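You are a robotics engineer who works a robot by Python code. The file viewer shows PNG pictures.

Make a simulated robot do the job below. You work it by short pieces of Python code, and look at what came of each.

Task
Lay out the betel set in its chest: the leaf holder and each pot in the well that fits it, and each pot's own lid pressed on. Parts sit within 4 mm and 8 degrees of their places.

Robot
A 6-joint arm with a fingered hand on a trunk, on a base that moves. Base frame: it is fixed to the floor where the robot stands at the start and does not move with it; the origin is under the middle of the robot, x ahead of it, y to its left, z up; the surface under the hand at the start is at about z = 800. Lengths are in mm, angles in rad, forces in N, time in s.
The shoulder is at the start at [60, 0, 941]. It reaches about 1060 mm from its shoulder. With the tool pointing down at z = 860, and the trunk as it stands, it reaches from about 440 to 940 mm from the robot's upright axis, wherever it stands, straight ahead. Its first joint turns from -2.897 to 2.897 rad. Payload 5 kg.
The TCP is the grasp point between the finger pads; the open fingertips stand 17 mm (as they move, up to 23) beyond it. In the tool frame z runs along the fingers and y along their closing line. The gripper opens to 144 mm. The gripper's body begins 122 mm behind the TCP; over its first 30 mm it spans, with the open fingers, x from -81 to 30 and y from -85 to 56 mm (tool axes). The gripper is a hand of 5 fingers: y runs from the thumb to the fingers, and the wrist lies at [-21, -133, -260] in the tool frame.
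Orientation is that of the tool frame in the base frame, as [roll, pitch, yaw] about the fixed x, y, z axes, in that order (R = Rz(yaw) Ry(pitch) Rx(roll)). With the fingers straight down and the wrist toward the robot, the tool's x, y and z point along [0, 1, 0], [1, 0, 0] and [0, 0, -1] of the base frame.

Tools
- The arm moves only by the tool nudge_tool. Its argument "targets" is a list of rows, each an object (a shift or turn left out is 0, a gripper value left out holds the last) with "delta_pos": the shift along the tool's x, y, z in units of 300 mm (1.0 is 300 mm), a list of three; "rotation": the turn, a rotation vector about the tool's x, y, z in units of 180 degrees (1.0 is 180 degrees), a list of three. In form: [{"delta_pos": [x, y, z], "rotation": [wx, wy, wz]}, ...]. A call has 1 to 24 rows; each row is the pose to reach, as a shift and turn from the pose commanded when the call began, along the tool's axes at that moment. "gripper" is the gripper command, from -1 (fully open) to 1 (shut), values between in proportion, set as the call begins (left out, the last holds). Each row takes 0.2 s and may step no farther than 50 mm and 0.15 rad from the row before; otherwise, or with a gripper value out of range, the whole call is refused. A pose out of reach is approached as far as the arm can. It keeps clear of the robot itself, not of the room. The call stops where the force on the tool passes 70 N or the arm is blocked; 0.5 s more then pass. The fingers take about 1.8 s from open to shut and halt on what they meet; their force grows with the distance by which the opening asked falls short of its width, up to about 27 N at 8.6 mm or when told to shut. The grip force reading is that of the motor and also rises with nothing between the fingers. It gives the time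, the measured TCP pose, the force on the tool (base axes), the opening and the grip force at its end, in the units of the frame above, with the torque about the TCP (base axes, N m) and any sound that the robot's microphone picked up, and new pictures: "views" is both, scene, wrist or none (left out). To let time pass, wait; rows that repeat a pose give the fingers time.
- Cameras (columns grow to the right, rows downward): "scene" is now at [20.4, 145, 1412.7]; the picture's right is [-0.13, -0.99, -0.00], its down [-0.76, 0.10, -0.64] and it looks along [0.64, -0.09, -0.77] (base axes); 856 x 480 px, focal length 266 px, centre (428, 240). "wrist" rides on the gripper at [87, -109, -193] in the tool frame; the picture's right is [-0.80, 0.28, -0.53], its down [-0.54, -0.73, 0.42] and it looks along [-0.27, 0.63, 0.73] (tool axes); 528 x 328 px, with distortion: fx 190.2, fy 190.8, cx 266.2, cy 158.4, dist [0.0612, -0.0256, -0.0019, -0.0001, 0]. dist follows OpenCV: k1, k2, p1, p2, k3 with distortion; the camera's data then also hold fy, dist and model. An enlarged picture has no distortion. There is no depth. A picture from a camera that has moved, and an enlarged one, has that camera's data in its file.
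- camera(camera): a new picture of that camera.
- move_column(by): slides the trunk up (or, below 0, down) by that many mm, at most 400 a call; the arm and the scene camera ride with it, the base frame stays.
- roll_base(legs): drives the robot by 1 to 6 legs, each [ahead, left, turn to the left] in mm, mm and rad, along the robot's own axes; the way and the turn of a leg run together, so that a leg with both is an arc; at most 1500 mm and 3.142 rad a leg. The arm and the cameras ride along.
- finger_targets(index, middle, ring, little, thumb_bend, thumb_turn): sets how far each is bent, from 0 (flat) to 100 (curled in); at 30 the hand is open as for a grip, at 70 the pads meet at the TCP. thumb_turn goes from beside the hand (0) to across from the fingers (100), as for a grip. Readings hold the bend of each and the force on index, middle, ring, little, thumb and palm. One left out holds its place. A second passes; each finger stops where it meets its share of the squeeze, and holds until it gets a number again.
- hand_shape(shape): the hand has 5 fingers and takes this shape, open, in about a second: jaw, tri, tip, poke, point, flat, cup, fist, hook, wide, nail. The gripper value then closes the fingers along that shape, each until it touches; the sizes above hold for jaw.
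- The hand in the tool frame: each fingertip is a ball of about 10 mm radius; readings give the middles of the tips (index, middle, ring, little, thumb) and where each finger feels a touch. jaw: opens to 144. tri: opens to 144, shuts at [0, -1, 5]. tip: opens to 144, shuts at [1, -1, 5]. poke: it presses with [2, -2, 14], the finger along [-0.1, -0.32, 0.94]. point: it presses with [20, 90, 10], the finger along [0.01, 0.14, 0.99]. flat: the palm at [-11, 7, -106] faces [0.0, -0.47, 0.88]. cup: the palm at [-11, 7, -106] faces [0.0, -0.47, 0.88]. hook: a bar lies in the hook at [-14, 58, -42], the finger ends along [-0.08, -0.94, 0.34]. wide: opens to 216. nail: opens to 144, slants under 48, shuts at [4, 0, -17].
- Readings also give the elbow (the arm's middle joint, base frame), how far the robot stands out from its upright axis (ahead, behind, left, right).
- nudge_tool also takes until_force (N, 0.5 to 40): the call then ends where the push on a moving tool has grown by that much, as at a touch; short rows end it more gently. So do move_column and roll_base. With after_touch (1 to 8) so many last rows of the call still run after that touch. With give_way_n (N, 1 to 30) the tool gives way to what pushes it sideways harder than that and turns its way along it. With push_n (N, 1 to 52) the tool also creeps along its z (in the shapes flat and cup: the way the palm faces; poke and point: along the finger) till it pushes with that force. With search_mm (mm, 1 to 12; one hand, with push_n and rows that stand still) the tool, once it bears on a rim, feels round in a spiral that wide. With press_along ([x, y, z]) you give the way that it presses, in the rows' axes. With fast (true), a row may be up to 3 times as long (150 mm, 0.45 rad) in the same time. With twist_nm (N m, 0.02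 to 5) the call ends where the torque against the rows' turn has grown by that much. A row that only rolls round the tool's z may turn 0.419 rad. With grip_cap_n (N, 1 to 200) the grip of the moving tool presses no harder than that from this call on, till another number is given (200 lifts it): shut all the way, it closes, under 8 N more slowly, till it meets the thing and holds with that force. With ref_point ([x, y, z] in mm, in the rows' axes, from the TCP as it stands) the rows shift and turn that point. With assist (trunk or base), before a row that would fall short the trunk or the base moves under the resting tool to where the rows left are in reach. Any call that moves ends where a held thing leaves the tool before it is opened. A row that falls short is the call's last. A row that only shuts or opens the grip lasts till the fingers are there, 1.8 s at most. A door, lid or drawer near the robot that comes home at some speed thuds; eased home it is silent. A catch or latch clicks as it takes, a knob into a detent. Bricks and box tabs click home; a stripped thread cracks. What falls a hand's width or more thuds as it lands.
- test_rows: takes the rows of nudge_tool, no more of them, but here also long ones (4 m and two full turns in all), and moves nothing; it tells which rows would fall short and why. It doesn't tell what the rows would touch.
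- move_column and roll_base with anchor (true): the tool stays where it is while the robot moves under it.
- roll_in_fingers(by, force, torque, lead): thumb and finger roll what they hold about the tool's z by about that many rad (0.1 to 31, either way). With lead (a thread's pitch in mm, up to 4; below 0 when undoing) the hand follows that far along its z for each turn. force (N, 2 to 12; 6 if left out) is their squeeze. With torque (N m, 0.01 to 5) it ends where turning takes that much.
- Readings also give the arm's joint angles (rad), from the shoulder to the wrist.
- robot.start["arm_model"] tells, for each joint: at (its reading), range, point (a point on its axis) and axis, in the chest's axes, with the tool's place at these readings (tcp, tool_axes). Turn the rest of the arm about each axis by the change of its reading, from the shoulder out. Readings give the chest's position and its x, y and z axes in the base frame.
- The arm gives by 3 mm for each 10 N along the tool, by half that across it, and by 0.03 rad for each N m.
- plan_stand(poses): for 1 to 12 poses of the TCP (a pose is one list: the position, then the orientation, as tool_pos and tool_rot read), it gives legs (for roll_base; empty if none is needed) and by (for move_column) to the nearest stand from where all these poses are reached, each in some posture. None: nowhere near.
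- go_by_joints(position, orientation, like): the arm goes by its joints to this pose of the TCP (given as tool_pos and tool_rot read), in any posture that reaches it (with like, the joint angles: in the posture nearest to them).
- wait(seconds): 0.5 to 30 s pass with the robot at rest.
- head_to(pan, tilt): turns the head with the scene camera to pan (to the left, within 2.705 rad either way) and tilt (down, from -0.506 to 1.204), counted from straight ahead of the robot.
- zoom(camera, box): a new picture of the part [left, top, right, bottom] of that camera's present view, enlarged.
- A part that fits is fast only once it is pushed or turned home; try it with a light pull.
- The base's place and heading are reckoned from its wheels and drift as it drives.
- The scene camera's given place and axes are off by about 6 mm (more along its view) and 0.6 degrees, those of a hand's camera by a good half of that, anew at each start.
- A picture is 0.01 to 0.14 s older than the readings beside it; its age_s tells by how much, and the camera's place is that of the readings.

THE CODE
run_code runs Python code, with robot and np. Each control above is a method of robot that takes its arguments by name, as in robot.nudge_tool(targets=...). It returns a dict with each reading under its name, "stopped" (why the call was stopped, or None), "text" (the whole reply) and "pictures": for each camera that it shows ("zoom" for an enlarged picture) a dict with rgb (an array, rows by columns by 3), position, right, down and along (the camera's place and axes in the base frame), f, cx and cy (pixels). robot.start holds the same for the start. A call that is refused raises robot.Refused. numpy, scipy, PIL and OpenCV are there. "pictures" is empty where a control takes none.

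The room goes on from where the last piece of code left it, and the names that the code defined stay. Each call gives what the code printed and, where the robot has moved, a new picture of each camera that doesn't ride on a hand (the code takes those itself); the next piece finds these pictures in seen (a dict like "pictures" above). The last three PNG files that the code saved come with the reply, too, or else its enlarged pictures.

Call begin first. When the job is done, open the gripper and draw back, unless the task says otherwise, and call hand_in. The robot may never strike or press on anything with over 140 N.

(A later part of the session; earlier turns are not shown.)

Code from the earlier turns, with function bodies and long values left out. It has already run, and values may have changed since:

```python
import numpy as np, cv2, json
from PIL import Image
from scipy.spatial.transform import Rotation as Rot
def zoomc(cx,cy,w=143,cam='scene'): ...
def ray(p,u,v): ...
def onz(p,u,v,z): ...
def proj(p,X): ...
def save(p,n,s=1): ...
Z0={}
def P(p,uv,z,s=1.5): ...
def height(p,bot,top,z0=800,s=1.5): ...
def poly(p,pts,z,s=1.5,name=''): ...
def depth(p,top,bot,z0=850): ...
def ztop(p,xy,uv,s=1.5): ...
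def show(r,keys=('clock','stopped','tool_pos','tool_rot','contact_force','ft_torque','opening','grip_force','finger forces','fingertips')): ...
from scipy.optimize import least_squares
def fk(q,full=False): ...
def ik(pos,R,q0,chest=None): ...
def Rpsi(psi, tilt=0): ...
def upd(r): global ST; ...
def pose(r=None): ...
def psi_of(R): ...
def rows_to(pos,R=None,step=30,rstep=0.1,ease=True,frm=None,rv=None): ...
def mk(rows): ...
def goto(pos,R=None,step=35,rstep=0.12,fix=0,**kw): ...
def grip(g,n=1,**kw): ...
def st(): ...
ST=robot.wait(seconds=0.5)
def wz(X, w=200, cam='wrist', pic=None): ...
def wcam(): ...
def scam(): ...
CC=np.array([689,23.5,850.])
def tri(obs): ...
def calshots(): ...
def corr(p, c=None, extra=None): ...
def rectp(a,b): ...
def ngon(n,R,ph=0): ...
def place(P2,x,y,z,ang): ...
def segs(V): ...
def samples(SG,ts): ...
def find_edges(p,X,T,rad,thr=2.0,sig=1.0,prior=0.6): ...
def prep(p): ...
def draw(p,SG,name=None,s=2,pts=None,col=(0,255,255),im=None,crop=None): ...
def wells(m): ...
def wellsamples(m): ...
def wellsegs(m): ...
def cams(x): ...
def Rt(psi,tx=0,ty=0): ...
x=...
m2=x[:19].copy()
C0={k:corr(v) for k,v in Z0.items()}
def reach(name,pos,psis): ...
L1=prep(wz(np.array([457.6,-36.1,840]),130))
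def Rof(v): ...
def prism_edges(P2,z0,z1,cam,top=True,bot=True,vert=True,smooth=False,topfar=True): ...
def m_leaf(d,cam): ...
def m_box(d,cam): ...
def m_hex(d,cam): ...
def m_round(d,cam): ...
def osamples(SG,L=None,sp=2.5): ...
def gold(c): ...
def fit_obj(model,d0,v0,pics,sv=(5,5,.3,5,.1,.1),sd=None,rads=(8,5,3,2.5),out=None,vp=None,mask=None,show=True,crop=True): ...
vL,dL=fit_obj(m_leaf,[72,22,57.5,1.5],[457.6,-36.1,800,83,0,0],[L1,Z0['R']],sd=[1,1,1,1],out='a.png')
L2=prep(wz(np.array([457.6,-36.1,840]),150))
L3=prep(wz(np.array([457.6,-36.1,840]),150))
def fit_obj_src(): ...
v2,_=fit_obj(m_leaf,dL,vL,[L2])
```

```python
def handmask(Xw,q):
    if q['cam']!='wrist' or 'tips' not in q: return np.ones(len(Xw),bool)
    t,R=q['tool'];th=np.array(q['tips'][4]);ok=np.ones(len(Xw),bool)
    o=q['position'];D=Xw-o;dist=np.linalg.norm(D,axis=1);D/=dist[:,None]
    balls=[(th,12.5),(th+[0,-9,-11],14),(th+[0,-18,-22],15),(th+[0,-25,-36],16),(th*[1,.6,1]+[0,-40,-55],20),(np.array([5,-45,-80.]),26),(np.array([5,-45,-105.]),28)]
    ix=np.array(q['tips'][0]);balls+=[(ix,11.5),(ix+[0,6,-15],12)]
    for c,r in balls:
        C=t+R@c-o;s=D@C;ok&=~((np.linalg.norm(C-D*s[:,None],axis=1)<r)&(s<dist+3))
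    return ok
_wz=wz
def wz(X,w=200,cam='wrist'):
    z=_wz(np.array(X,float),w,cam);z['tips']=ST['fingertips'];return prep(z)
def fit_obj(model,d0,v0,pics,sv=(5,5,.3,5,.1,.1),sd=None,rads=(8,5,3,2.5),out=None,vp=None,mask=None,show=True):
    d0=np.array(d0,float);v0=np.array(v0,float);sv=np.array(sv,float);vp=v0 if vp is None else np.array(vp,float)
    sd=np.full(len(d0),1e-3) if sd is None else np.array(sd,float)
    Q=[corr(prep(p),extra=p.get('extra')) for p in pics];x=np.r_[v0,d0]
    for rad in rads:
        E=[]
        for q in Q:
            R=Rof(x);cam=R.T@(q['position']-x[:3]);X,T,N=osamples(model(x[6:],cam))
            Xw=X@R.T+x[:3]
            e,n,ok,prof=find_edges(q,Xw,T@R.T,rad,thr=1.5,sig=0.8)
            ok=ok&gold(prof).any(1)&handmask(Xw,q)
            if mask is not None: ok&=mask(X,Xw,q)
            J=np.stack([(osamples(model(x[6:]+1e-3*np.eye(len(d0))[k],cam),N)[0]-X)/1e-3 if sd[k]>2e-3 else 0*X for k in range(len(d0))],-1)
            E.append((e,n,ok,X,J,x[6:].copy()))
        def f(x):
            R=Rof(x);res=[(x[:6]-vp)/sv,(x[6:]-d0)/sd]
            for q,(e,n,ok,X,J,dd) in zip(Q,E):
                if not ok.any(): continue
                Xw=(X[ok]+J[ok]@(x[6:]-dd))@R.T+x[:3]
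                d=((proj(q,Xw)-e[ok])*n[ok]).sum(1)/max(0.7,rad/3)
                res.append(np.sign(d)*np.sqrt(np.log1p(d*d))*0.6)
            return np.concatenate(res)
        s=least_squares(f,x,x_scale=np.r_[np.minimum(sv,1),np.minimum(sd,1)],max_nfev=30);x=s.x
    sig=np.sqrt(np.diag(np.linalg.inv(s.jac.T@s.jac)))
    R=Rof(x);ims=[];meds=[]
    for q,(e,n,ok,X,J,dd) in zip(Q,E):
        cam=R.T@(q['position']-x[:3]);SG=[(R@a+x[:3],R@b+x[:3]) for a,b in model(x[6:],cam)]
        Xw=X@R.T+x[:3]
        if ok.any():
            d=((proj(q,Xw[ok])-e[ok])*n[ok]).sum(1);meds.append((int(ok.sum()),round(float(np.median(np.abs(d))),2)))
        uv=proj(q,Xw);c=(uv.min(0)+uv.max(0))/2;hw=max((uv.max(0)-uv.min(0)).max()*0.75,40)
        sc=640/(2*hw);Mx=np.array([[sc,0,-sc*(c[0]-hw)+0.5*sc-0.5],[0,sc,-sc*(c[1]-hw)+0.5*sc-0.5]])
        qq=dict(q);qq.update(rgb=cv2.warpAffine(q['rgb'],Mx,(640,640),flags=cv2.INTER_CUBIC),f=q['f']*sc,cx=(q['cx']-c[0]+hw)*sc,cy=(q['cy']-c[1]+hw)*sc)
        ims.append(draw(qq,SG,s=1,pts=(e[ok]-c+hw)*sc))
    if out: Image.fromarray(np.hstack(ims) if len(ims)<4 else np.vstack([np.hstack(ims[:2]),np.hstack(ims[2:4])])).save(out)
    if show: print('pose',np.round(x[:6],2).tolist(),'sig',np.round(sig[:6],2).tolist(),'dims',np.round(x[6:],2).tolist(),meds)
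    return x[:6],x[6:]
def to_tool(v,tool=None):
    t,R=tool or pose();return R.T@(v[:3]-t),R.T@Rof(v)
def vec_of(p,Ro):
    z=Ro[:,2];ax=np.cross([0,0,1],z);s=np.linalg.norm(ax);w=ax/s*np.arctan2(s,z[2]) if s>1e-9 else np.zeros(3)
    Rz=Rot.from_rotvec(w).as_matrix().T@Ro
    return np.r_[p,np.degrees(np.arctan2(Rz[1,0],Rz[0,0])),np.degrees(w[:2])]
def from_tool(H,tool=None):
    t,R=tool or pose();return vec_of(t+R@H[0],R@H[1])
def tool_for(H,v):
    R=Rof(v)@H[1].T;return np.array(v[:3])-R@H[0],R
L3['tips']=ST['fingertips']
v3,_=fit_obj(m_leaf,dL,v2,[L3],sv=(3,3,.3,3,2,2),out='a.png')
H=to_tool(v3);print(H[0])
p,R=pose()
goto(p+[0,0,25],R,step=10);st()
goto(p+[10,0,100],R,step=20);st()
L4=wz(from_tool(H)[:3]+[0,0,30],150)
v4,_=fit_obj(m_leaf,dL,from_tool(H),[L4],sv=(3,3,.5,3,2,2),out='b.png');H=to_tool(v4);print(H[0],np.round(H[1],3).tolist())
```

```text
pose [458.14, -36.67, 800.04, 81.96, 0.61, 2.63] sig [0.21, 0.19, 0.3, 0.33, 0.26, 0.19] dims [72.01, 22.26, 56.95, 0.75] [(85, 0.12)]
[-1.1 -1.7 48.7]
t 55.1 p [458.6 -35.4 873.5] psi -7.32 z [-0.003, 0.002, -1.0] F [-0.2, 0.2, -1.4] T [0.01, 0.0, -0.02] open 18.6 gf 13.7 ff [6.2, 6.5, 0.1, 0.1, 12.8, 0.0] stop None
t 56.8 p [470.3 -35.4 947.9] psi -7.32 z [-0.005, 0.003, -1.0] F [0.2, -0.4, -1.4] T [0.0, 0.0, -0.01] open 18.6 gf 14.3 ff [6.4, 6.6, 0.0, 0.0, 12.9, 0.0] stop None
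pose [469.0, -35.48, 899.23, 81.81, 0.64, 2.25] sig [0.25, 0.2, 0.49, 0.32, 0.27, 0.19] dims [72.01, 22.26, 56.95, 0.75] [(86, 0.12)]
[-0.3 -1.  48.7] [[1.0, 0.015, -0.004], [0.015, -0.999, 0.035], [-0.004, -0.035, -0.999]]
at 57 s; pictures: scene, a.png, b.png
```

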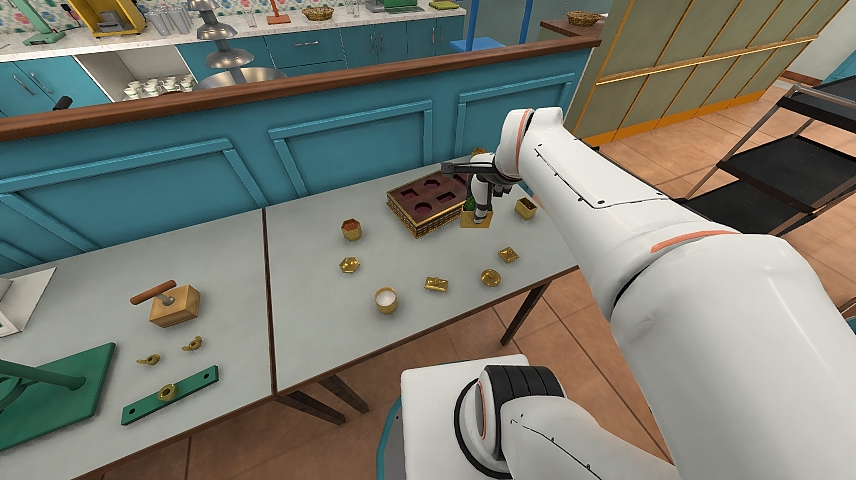

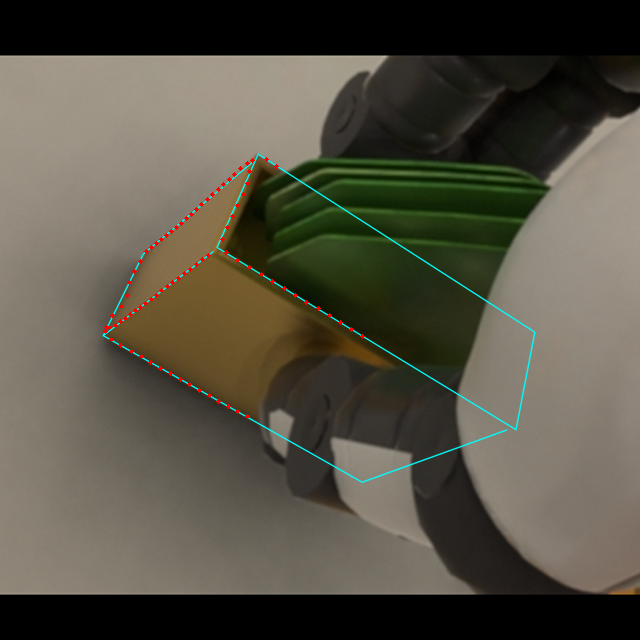

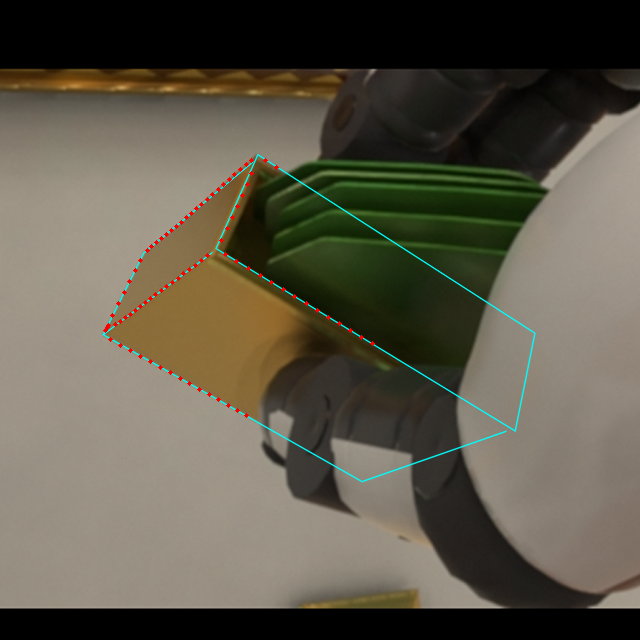

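```python
# add the chest's gold rim (inner edge) to the model
Xr=poly(C0['chest'],[(207,308),(802,57),(1093,284),(455,597)],851.1,name='rim')
xx=x.copy();QC=cams(xx)
rim=np.array([Xr[:,0].mean(),Xr[:,1].mean(),851.1,26.7,168,268.])
def rimsamples(r): return samples(segs(place(rectp(r[4],r[5]),r[0],r[1],r[2],r[3])),np.linspace(.04,.96,24))
for rad in (7,4,3):
    X,T=rimsamples(rim);Er=[]
    for q in QC:
        e,n,ok,prof=find_edges(q,X,T,rad,thr=3)
        ends=prof[:,[0,-1]];red=(ends[...,0]>1.25*ends[...,1]).any(1)&(ends[...,0]>1.3*ends[...,2]).all(1)
        Er.append((e,n,ok&red))
    def fr(r):
        X,T=rimsamples(r);d=np.concatenate([((proj(q,X[ok])-e[ok])*n[ok]).sum(1) for q,(e,n,ok) in zip(QC,Er) if ok.any()])
        return np.sign(d)*np.sqrt(np.log1p(d*d/.5))
    s=least_squares(fr,rim);rim=s.x;print(rim,np.median(np.abs(s.fun)))
FILLED=set()
def chest_samples():
    W=wells(m2);SG=sum([segs(W[k]) for k in('sq','rect','slot','hex') if k not in FILLED],[])
    X,T=rimsamples(rim);kind=np.zeros(len(X))
    if SG:
        X1,T1=samples(SG,np.linspace(.15,.85,7));X=np.r_[X,X1];T=np.r_[T,T1]
    if 'round' not in FILLED:
        X2,T2=samples(segs(W['round']),[.3,.7]);X=np.r_[X,X2];T=np.r_[T,T2]
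    return X,T,np.r_[kind,np.ones(len(X)-len(kind))]
def fit_cam(pics,out=None,rads=(7,4,2.5),show=True):
    # one common correction for pictures taken from the same pose
    X,T,kind=chest_samples();ex=np.zeros(6);sg=np.r_[[.003]*3,[1.]*3]
    for p in pics: p.setdefault('tool',pose())
    for rad in rads:
        E=[]
        for p in pics:
            q=corr(p,extra=ex);front=((X-q['position'])@q['along'])>30
            e,n,ok,prof=find_edges(q,np.where(front[:,None],X,q['position']+q['along']*100+q['right']*1000),T,rad,thr=1.5)
            ends=prof[:,[0,-1]];red=ends[...,0]>1.3*ends[...,1]
            good=np.where(kind==1,red.all(1),red.any(1)&(ends[...,0]>1.3*ends[...,2]).all(1))
            E.append((e,n,ok&good&front&handmask(X,q)))
        def f(ex):
            res=[ex/sg]
            for p,(e,n,ok) in zip(pics,E):
                if ok.any():
                    d=((proj(corr(p,extra=ex),X[ok])-e[ok])*n[ok]).sum(1)/max(.6,rad/3);res.append(np.sign(d)*np.sqrt(np.log1p(d*d))*.6)
            return np.concatenate(res)
        s=least_squares(f,ex,x_scale=sg);ex=s.x
    for p in pics: p['extra']=ex
    if show: print('cam extra',np.round(ex*[1e3,1e3,1e3,1,1,1],2).tolist(),[(int(ok.sum()),round(float(np.median(np.abs(((proj(corr(p,extra=ex),X[ok])-e[ok])*n[ok]).sum(1)))),2)) for p,(e,n,ok) in zip(pics,E) if ok.any()])
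    if out: draw(corr(pics[0],extra=ex),wellsegs(m2),out,2 if pics[0]['cam']=='wrist' else 1.5,pts=E[0][0][E[0][2]])
    return ex
S4=wz(from_tool(H)[:3]+[0,0,30],143,'scene')
fit_obj(m_leaf,dL,from_tool(H),[S4],sv=(3,3,.5,3,2,2),out='c.png')
slot=np.array([m2[9],m2[10],851.1,m2[1],0,0])
t,R=tool_for(H,slot+[0,0,50,0,0,0]);print(t,psi_of(R))
goto(t,R,step=30,rstep=.1);st()
t,R=tool_for(H,slot+[0,0,10,0,0,0]);goto(t,R,step=15,until_force=3,fix=1);st()
A=wz(slot[:3]+[0,0,25],150);B=wz(slot[:3]+[0,30,0],330)
fit_cam([B,A],'a.png')
v,_=fit_obj(m_leaf,dL,from_tool(H),[A],sv=(3,3,.7,3,2,2),out='b.png');print(v-slot)
```

```text
rim c [672.3  26.8 851.1] len [268.2 167.9 272.4 167.5] ang [ -63.2 -152.7  116.8   25.9]
[671.3  27.5 851.4  26.8 166.7 267.4] 0.3190574351598396
[671.3  27.5 851.4  26.7 166.7 267.4] 0.3167100008157816
[671.3  27.5 851.4  26.7 166.7 267.5] 0.31405733725708346
pose [468.97, -35.4, 899.39, 81.59, 1.26, 1.89] sig [0.47, 0.22, 0.48, 0.4, 0.28, 0.31] dims [72.01, 22.26, 56.95, 0.75] [(116, 0.63)]
[714.  -56.2 949.8] -62.429018352699984
SHORT [712.8 -57.3 952.6] [714.  -56.2 949.8] clock: 61.0
tool_pos: [712.8, -57.3, 952.6]
tool_rot: [3.103, 0.0, 0.48]
contact_force: [0.3, 0.6, -1.2]
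ft_torque: [0.01, -0.01, 0.01]
opening: 18.6
grip_force: 13.8
shape: tri
bend: [66.0, 66.0, 100.0, 100.0, 64.0, 100.0]
finger forces: [6.2, 6.8, 0.0, 0.1, 13.0, 0.0]
fingertips: [[12.2, 18.5, 5.0
t 61.0 p [712.8 -57.3 952.6] psi -62.50 z [0.018, -0.034, -0.999] F [0.3, 0.6, -1.2] T [0.01, -0.01, 0.01] open 18.6 gf 13.8 ff [6.2, 6.8, 0.0, 0.1, 13.0, 0.0] stop None
t 64.1 p [713.7 -56.8 909.8] psi -62.43 z [0.014, -0.034, -0.999] F [0.1, -0.2, -2.1] T [0.0, 0.03, 0.02] open 18.4 gf 14.4 ff [6.6, 6.8, 0.0, 0.0, 13.2, 0.0] stop None
cam extra [-0.84, 0.25, -0.03, -0.48, -1.48, 0.02] [(106, 0.12), (36, 0.2)]
pose [713.07, -57.3, 861.08, 27.84, 0.16, 0.23] sig [0.17, 0.39, 0.67, 0.37, 0.27, 0.25] dims [72.01, 22.26, 56.95, 0.75] [(75, 0.29)]
[-0.7 -0.2 10.   1.1  0.2  0.2]
at 64 s; pictures: scene, c.png, a.png, b.png
```

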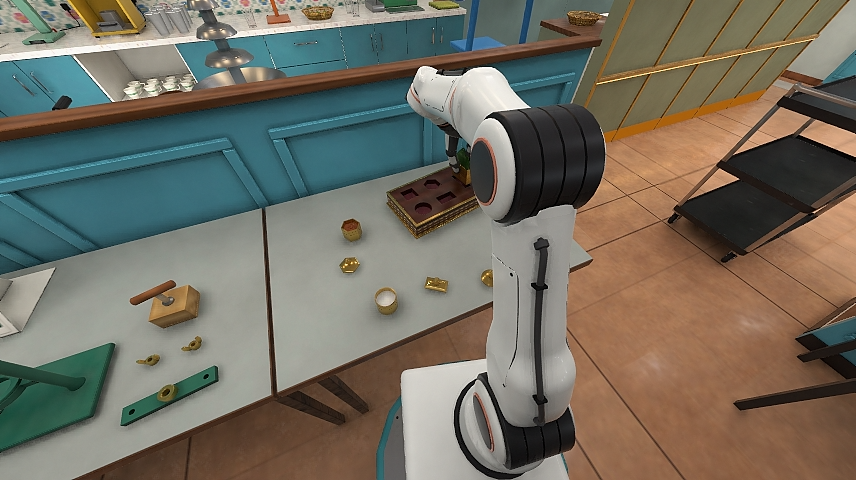

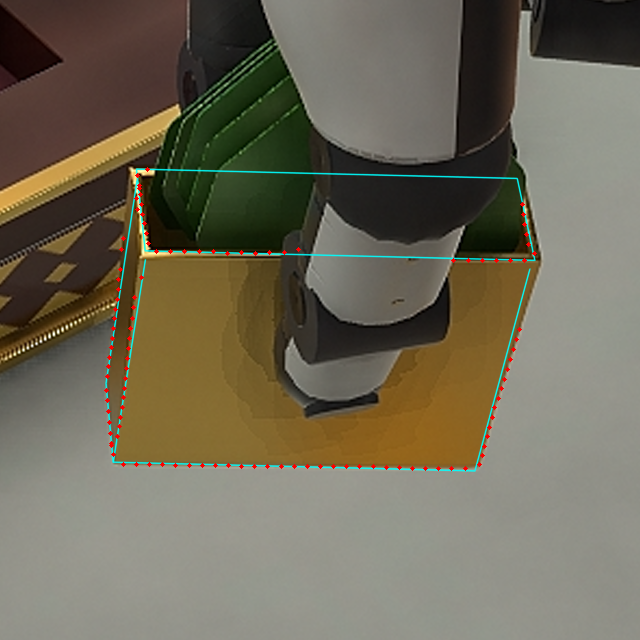

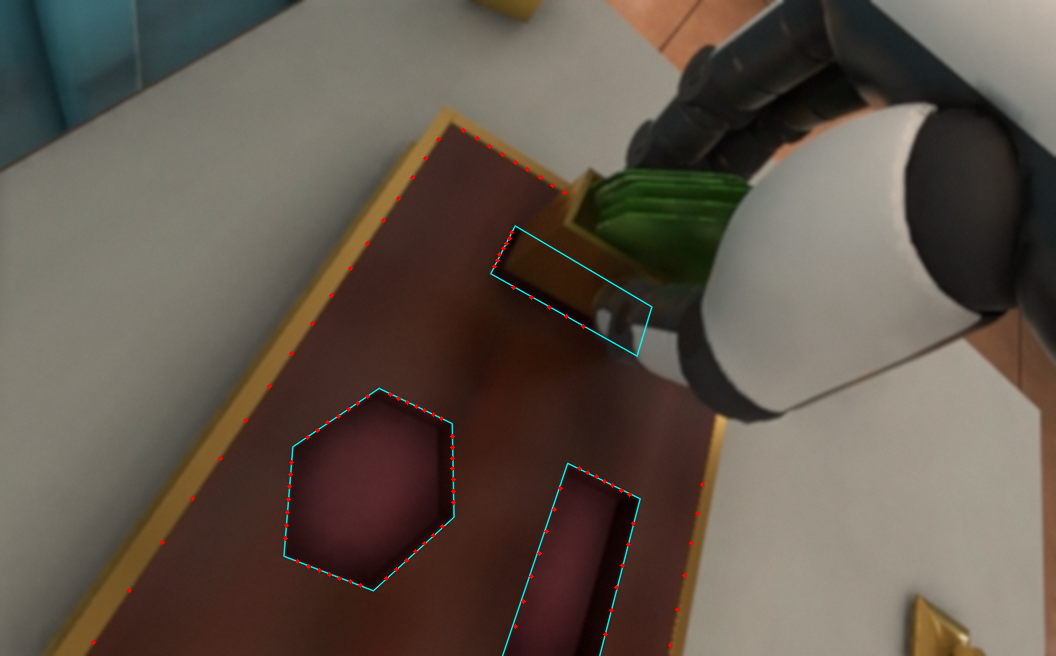

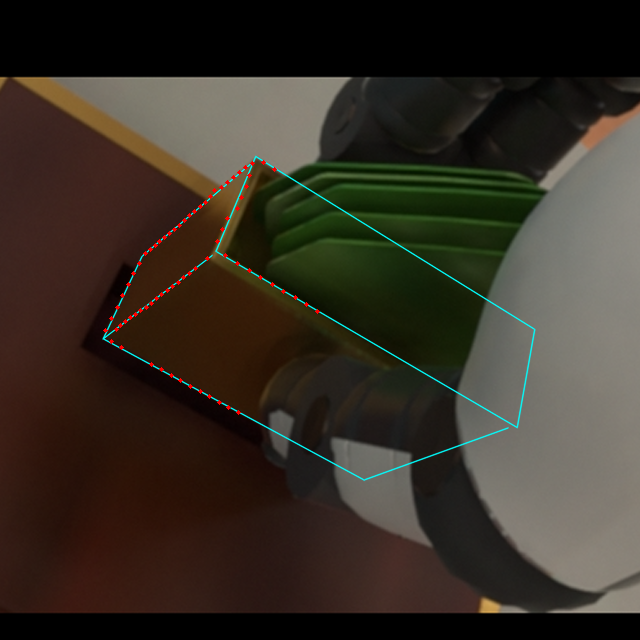

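```python
def rel(dp=(0,0,0),rot=(0,0,0),about=None,step=15,**kw):
    # relative move in base axes; rot = rotvec deg (base), about a world point
    p,R=pose();E=Rot.from_rotvec(np.radians(rot)).as_matrix();a=p if about is None else np.array(about)
    return upd(robot.nudge_tool(targets=mk(rows_to(a+E@(p-a)+np.array(dp,float),E@R,step=step,rstep=.08)),**kw))
def measure(model,d,target,zc=22,scene=True,sv=(2,2,1.,2,2,2),w=150,mask=None,wide=None,rads=(6,4,2.5)):
    global H
    v0=from_tool(H);c=v0[:3]+[0,0,zc]
    A=wz(c,w);B=wz(CC if wide is None else wide,330);fit_cam([B,A]);pics=[A]
    if scene:
        C=wz(c,143,'scene');D=wz(CC,143,'scene');fit_cam([D,C]);pics.append(C)
    v,_=fit_obj(model,d,v0,pics,sv=sv,out='b.png',mask=mask,rads=rads)
    # hand-frame pose from the wrist picture's own frame
    t,R=A['tool'];E=Rot.from_rotvec(A['extra'][:3]).as_matrix();H=to_tool(v,(t+A['extra'][3:],E@R))
    e=v-target;e[3]=(e[3]+180)%360-180;print('ERR',np.round(e,2).tolist(),'H',np.round(H[0],2).tolist())
    return v,e,pics
v,e,pics=measure(m_leaf,dL,slot,30)
```

```text
cam extra [-0.73, 0.33, 0.01, -0.47, -1.46, 0.1] [(108, 0.13), (31, 0.23)]
cam extra [-0.58, 0.68, -0.32, -0.17, 0.18, 0.26] [(215, 0.25), (193, 0.26)]
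pose [712.88, -56.72, 861.88, 26.92, -0.16, 0.29] sig [0.14, 0.16, 0.22, 0.22, 0.18, 0.21] dims [72.01, 22.26, 56.95, 0.75] [(86, 0.37), (80, 0.31)]
ERR [-0.93, 0.4, 10.78, 0.23, -0.16, 0.29] H [0.58, -3.31, 47.93]
at 64 s; pictures: b.png
```

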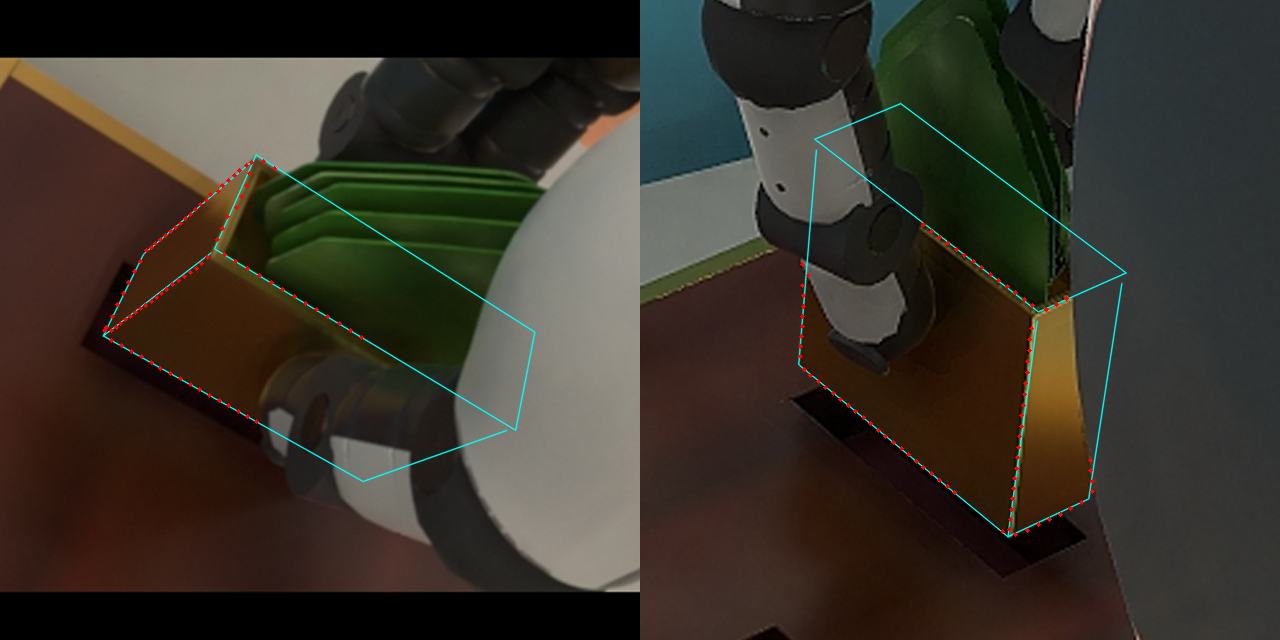

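```python
rel((-e[0],-e[1],-7.5),(-e[4],-e[5],-e[3]),about=v[:3],step=5,until_force=2.5);st()
v,e,pics=measure(m_leaf,dL,slot,30)
```

```text
t 65.3 p [714.  -57.3 901.5] psi -62.45 z [0.02, -0.03, -0.999] F [0.5, 0.4, -1.6] T [0.01, 0.04, 0.04] open 18.4 gf 13.9 ff [6.4, 6.9, 0.0, 0.0, 13.4, 0.0] stop None
cam extra [0.22, -1.55, -0.15, -0.0, 0.64, 0.68] [(106, 0.23), (32, 0.23)]
cam extra [0.02, 0.55, -0.31, -0.08, 0.12, 0.19] [(214, 0.24), (204, 0.26)]
pose [714.38, -56.48, 854.64, 26.74, 0.06, 0.17] sig [0.14, 0.16, 0.29, 0.24, 0.2, 0.2] dims [72.01, 22.26, 56.95, 0.75] [(83, 0.32), (54, 0.41)]
ERR [0.57, 0.63, 3.54, 0.04, 0.06, 0.17] H [0.16, -1.69, 47.51]
at 65 s; pictures: scene, b.png
```

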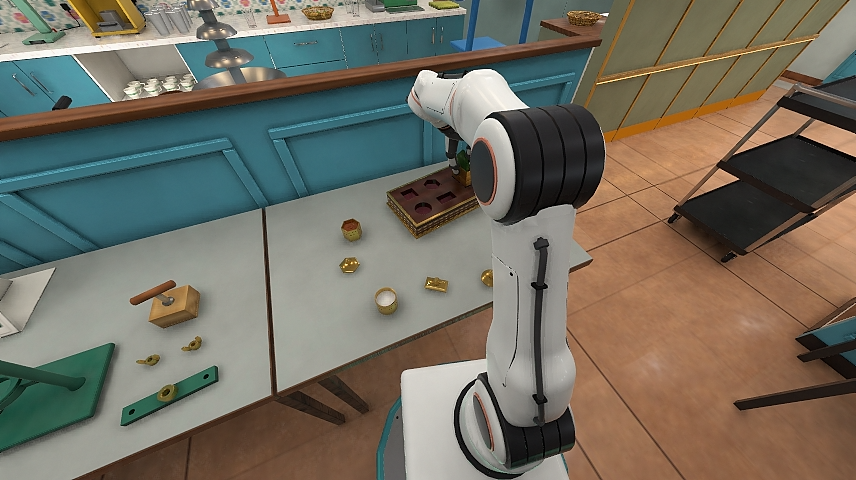

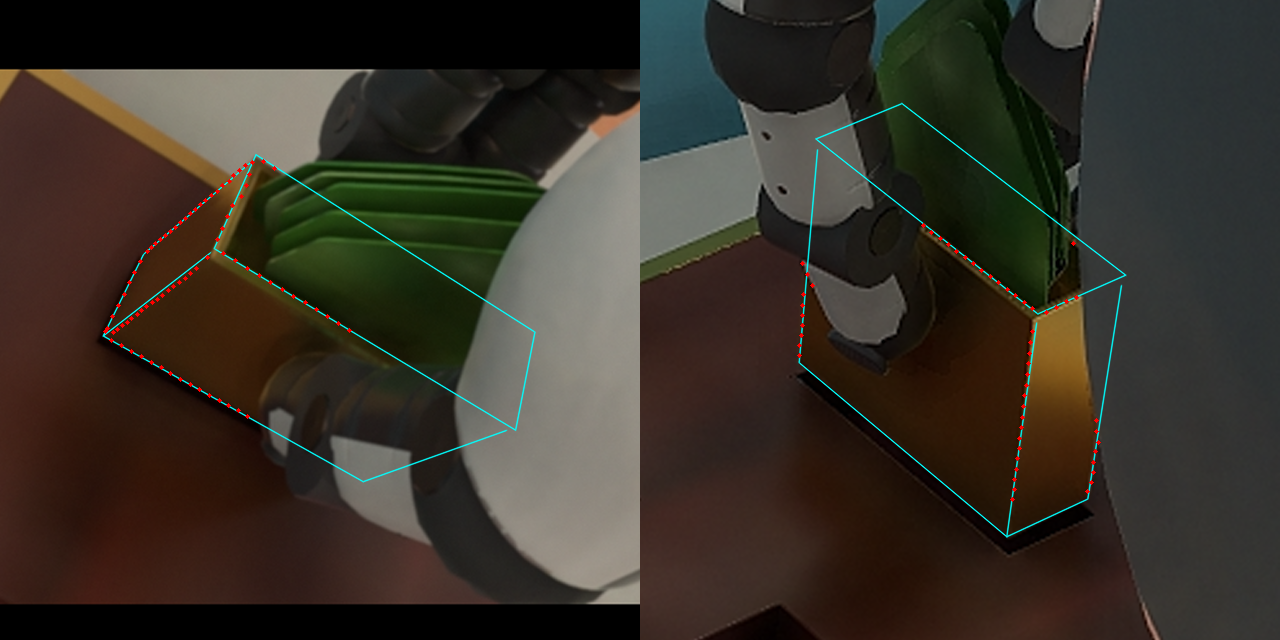

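```python
def down(dist,dxy=(0,0),step=1.5,F=3,first=2,**kw):
    p,R=pose();n=min(24,int(np.ceil(dist/step)));rows=[]
    for i in range(1,n+1):
        a=min(1,i/first);rows.append((R.T@np.array([dxy[0]*a,dxy[1]*a,-dist*i/n]),np.zeros(3)))
    return upd(robot.nudge_tool(targets=mk(rows),until_force=F,**kw))
down(25,(-0.45,-0.5));st();print(from_tool(H)-slot)
```

```text
t 68.9 p [713.3 -57.1 882.2] psi -62.45 z [0.02, -0.03, -0.999] F [0.4, -0.7, -0.4] T [0.02, -0.02, 0.01] open 18.1 gf 13.9 ff [6.7, 7.0, 0.1, 0.0, 13.5, 0.1] stop stopped in row 16: the force on the tool changed by as much as was asked; the commanded pose now lies on the row's line, as far along as the tool got
[ -0.2   0.2 -16.4   0.1   0.1   0.3]
at 69 s; pictures: scene
```

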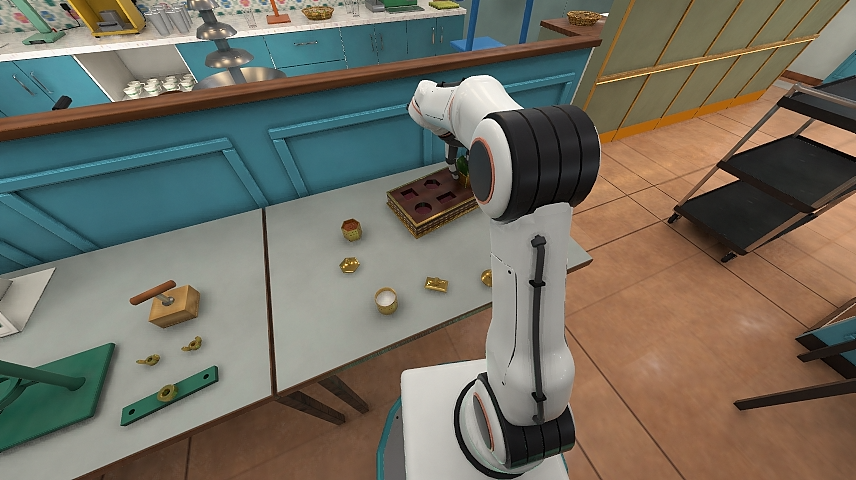

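```python
down(4,step=.7,F=4);st()
z=pose()[0][2]
if z>879:
    grip(0.3,n=2);st()
    rel((0,0,95),step=20);st()
    FILLED.add('slot')
    C=wz(slot[:3],143,'scene');D=wz(CC,143,'scene');fit_cam([D,C])
    A=wz(slot[:3],150);B=wz(CC,330);fit_cam([B,A])
    v,_=fit_obj(m_leaf,dL,slot+[0,0,-17.7,0,0,0],[A,C],sv=(2,2,2,2,2,2),out='b.png',mask=lambda X,Xw,q:Xw[:,2]>852);print(v-slot)
```

```text
t 70.6 p [713.8 -56.7 882.1] psi -62.50 z [0.017, -0.028, -0.999] F [0.0, -0.2, 1.5] T [0.03, -0.03, 0.05] open 18.2 gf 13.9 ff [6.6, 7.2, 0.0, 0.1, 13.4, 0.0] stop stopped in row 6: the force on the tool changed by as much as was asked; the commanded pose now lies on the row's line, as far along as the tool got
t 72.3 p [713.6 -57.2 882.2] psi -62.56 z [0.02, -0.031, -0.999] F [-0.6, 0.2, -0.3] T [0.02, 0.03, -0.01] open 50.9 gf 0.0 ff [0.1, 0.1, 0.0, 0.1, 0.0, 0.0] stop None
t 74.3 p [713.9 -58.  977. ] psi -62.56 z [0.02, -0.031, -0.999] F [-0.2, 0.7, -0.2] T [-0.03, 0.01, 0.01] open 51.0 gf 0.0 ff [0.0, 0.0, 0.1, 0.0, 0.0, 0.1] stop None
cam extra [-0.52, 0.14, -0.04, 0.04, 0.22, 0.1] [(199, 0.28), (200, 0.23)]
cam extra [-0.56, 0.76, -1.56, -1.13, -0.53, 1.46] [(106, 0.17), (40, 0.16)]
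pose [714.03, -56.77, 834.38, 26.81, 0.9, 0.66] sig [0.32, 0.38, 0.31, 0.3, 0.51, 0.38] dims [72.01, 22.26, 56.95, 0.75] [(50, 0.95), (83, 0.27)]
[  0.2   0.3 -16.7   0.1   0.9   0.7]
at 74 s; pictures: scene, b.png
```

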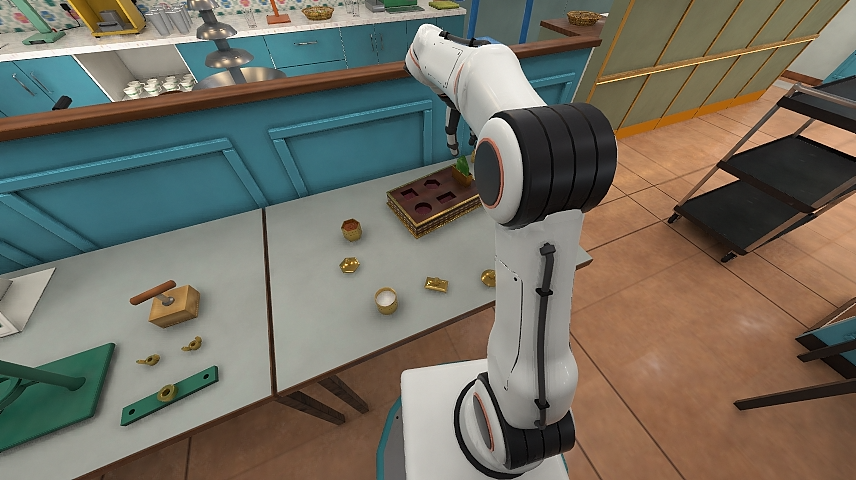

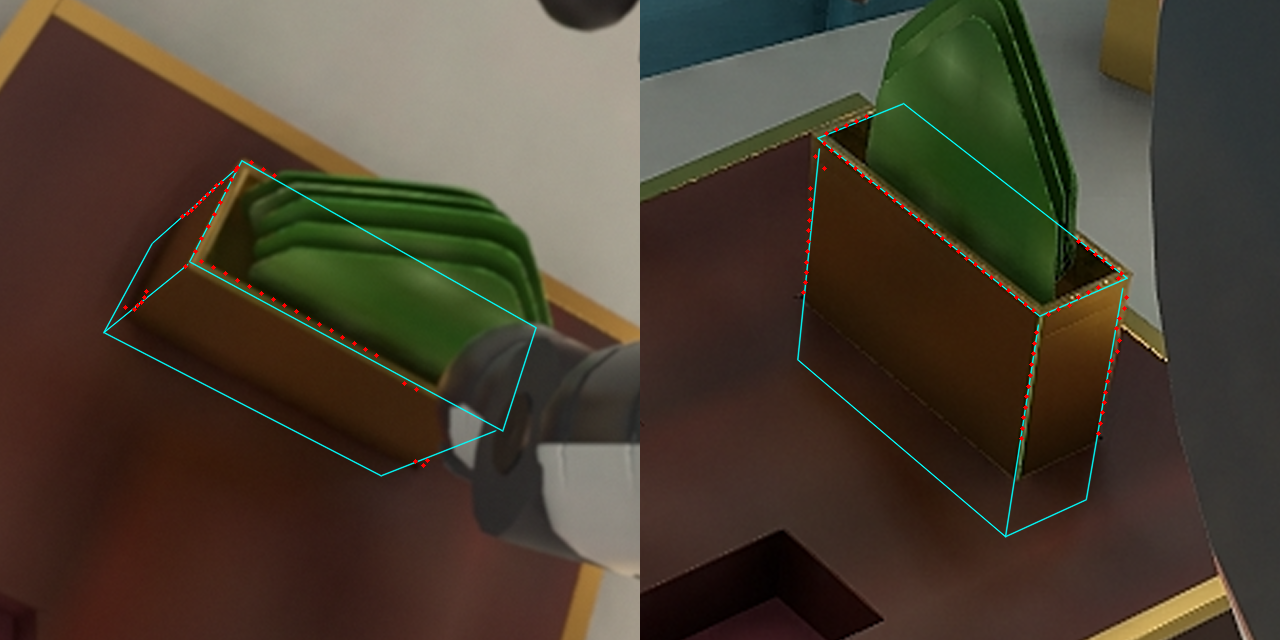

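```python
rel((0,0,20));
goto((585.5,-241.5,990),Rpsi(-69),gripper=0.15)
goto((585.5,-241.5,885),Rpsi(-69),step=25,fix=1);st()
A=wz((585.5,-241.5,822),130)
vR,dR=fit_obj(m_box,[56,32,44,2.2],[585.5,-241.5,800,21,0,0],[A,Z0['rp']],sd=[1,1,1,.5],out='a.png')
vR,_=fit_obj(m_box,dR,vR,[A],out='b.png')
```

```text
t 80.0 p [ 584.3 -241.1  884.6] psi -68.57 z [0.0, -0.006, -1.0] F [-0.7, -0.1, -0.3] T [-0.01, -0.02, 0.0] open 58.9 gf 0.0 ff [0.0, 0.0, 0.1, 0.0, 0.1, 0.1] stop None
pose [585.24, -240.87, 800.25, 20.9, -0.03, 0.07] sig [0.09, 0.1, 0.21, 0.17, 0.09, 0.09] dims [56.77, 32.21, 43.43, 2.09] [(165, 0.37), (201, 1.04)]
pose [585.26, -240.67, 800.35, 20.77, -0.0, 0.08] sig [0.09, 0.16, 0.26, 0.18, 0.09, 0.09] dims [56.77, 32.21, 43.43, 2.09] [(165, 0.18)]
at 80 s; pictures: scene, a.png, b.png
```

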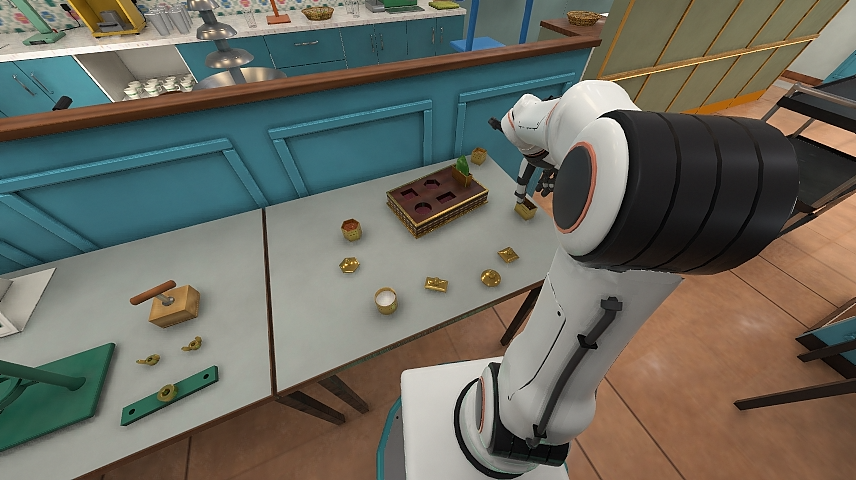

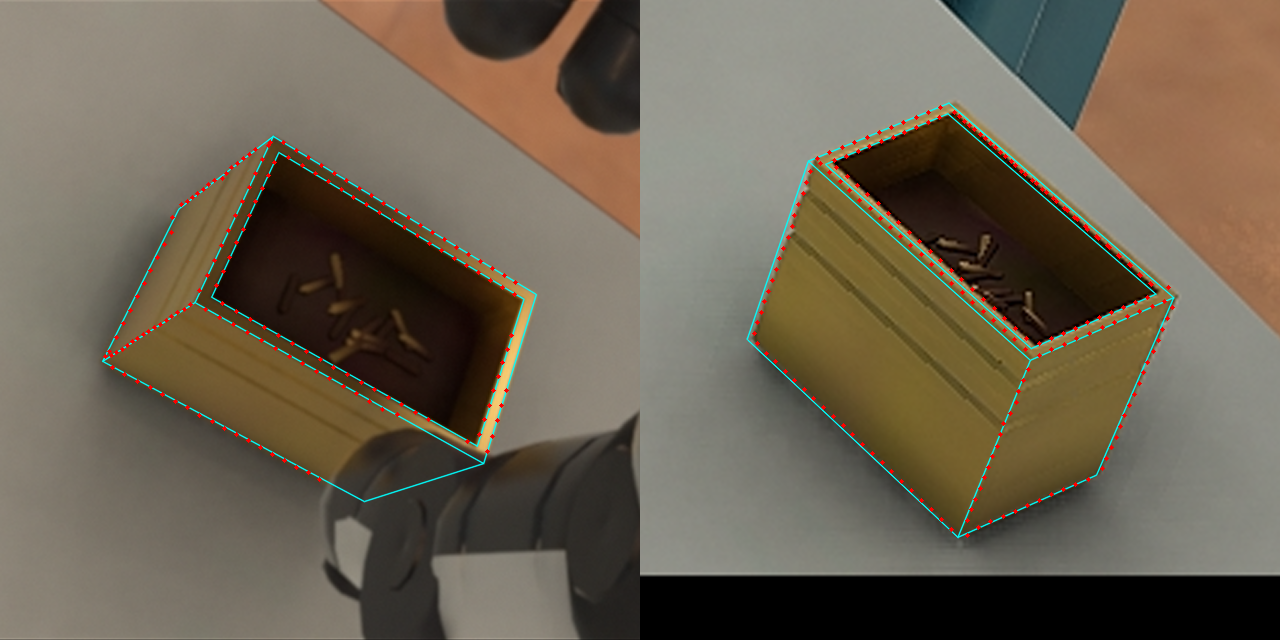

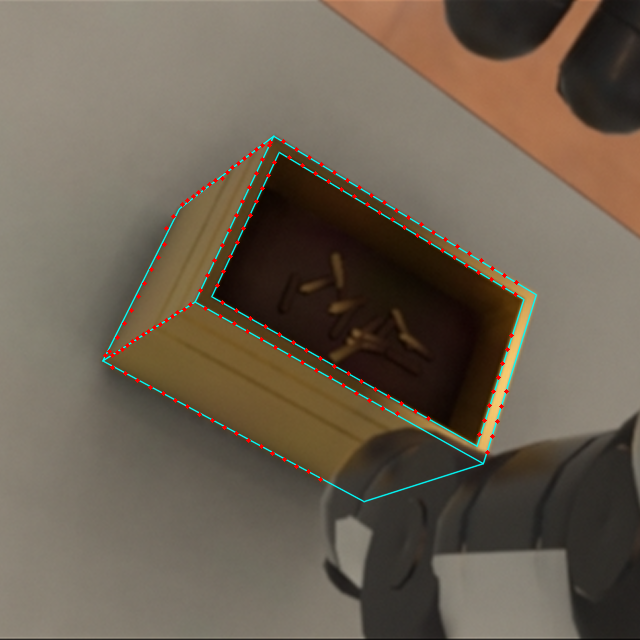

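```python
def pick(model,d,v,psi,zt,cap=14,zc=22,lift=20,tilt=0):
    global H
    R=Rpsi(psi,tilt);tips=np.array(ST['fingertips']);ym=(tips[0,1]+tips[4,1])/2
    t=np.r_[v[:2],zt]-R[:,1]*ym
    r=goto(t+[0,0,12],R,step=15,until_force=4)
    if r['stopped']: st();return False
    r=goto(t,R,step=8,until_force=4,fix=1);st()
    if r['stopped']: return False
    A=wz(v[:3]+[0,0,zc],140);v1,_=fit_obj(model,d,v,[A],sv=(3,3,.5,2,.1,.1));print('in tool',to_tool(v1)[0])
    grip(1,grip_cap_n=4);grip(1,n=3);st();grip(1,n=3,grip_cap_n=cap);st();print(ST['fingertips'])
    H=to_tool(v1)
    rel((0,0,lift),step=8);st()
    A=wz(from_tool(H)[:3]+[0,0,zc],140);v2,_=fit_obj(model,d,from_tool(H),[A],sv=(2,2,.7,3,3,3),out='a.png');H=to_tool(v2);print('H',H[0])
    return True
pick(m_box,dR,vR,vR[3]-90,838.5)
```

```text
t 83.5 p [ 586.6 -241.   839. ] psi -68.97 z [-0.0, 0.004, -1.0] F [-0.7, -0.1, 0.5] T [0.0, 0.01, 0.0] open 58.9 gf 0.1 ff [0.0, 0.0, 0.0, 0.0, 0.1, 0.0] stop None
pose [584.83, -239.34, 800.73, 20.9, 0.02, 0.09] sig [0.1, 0.28, 0.4, 0.24, 0.09, 0.09] dims [56.77, 32.21, 43.43, 2.09] [(123, 0.15)]
in tool [-1.1 -2.  38.3]
t 86.2 p [ 586.6 -240.9  838.9] psi -68.97 z [-0.0, 0.004, -1.0] F [0.5, 1.0, -0.2] T [0.0, 0.04, 0.02] open 27.7 gf 4.4 ff [1.8, 2.2, 0.0, 0.0, 4.4, 0.0] stop None
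t 87.0 p [ 586.6 -241.1  839. ] psi -68.97 z [-0.0, 0.004, -1.0] F [-0.1, -0.2, -0.1] T [-0.05, -0.02, -0.01] open 25.4 gf 14.2 ff [6.5, 6.8, 0.0, 0.0, 13.3, 0.0] stop None
[[12.5, 23.2, 6.4], [-13.3, 23.1, 5.6], [-36.1, -5.9, -91.6], [-53.1, -8.1, -99.8], [0.1, -24.6, 3.8]]
t 88.2 p [ 585.2 -241.8  858. ] psi -68.97 z [-0.0, 0.004, -1.0] F [-0.8, 0.3, -1.6] T [-0.01, 0.03, -0.03] open 25.1 gf 14.2 ff [6.2, 6.9, 0.0, 0.1, 12.9, 0.0] stop None
pose [584.83, -240.0, 820.98, 21.22, 0.95, 0.17] sig [0.13, 0.34, 0.51, 0.24, 0.25, 0.19] dims [56.77, 32.21, 43.43, 2.09] [(125, 0.21)]
H [ 0.3 -1.7 37. ]
at 88 s; pictures: scene, a.png
```

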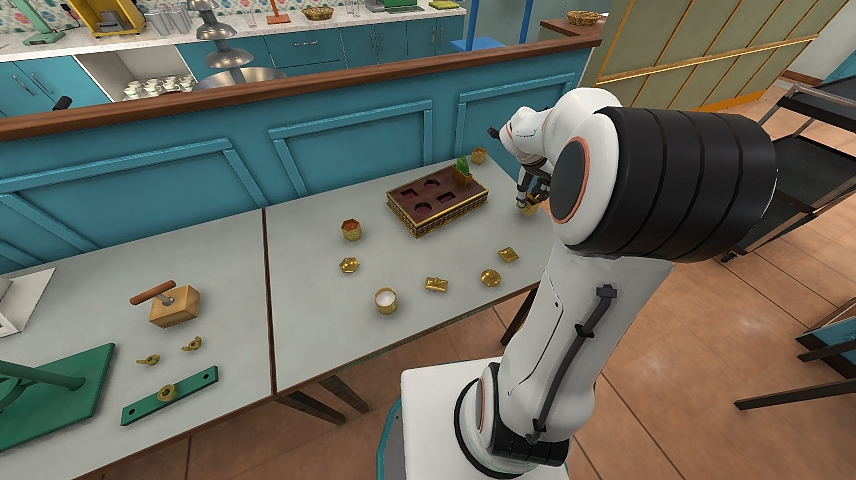

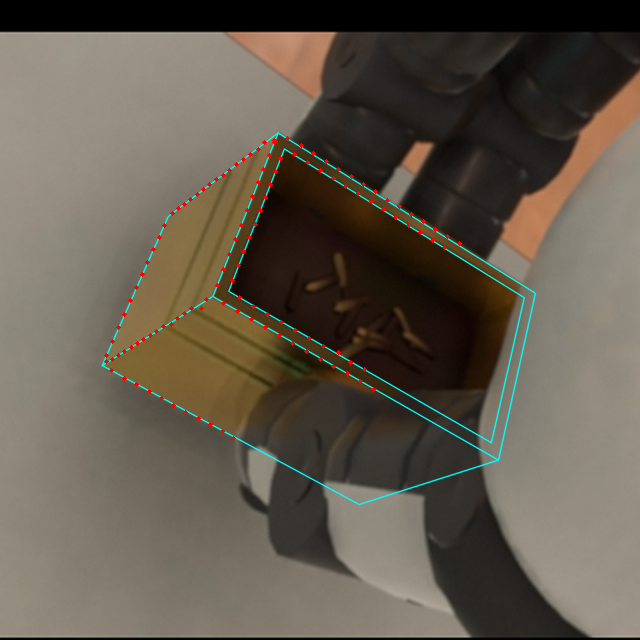

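```python
ZT=851.1
rectw=np.array([m2[5],m2[6],ZT,m2[1]+90,0,0])
p,R=pose();goto((p[0]-10,p[1],1000),R,step=25)
t,R=tool_for(H,rectw+[0,0,110,0,0,0]);print(t,psi_of(R))
goto(t,R,step=30,rstep=.1);st()
t,R=tool_for(H,rectw+[0,0,25,0,0,0]);goto(t,R,step=15,until_force=3);st()
v,e,pics=measure(m_box,dR,rectw,22)
save(pics[1],'a.png',1.5);save(wcam(),'c.png',2)
```

```text
[639.4   6.5 998.1] 26.5083715562151
t 96.5 p [640.5   7.8 998.1] psi 26.36 z [0.014, 0.012, -1.0] F [-0.6, -0.1, -1.3] T [-0.03, -0.03, 0.0] open 25.2 gf 13.8 ff [5.8, 6.9, 0.0, 0.0, 12.7, 0.0] stop None
t 100.4 p [638.9   5.8 912.7] psi 26.42 z [0.012, 0.007, -1.0] F [0.1, 0.7, -1.6] T [-0.02, 0.01, 0.02] open 26.0 gf 13.9 ff [5.7, 7.8, 0.0, 0.1, 13.4, 0.0] stop None
cam extra [1.51, 1.11, -0.62, -0.21, 1.09, 0.6] [(158, 0.19), (62, 0.29)]
cam extra [-0.91, 0.13, 0.5, 0.54, 0.17, -0.29] [(190, 0.22), (190, 0.2)]
pose [637.57, 5.8, 876.93, 115.97, -0.85, -1.1] sig [0.24, 0.11, 0.24, 0.2, 0.17, 0.21] dims [56.77, 32.21, 43.43, 2.09] [(123, 0.31), (158, 0.34)]
ERR [-0.65, -0.33, 25.83, -0.73, -0.85, -1.1] H [-0.58, -1.98, 36.34]
at 100 s; pictures: scene, b.png, a.png, c.png
```

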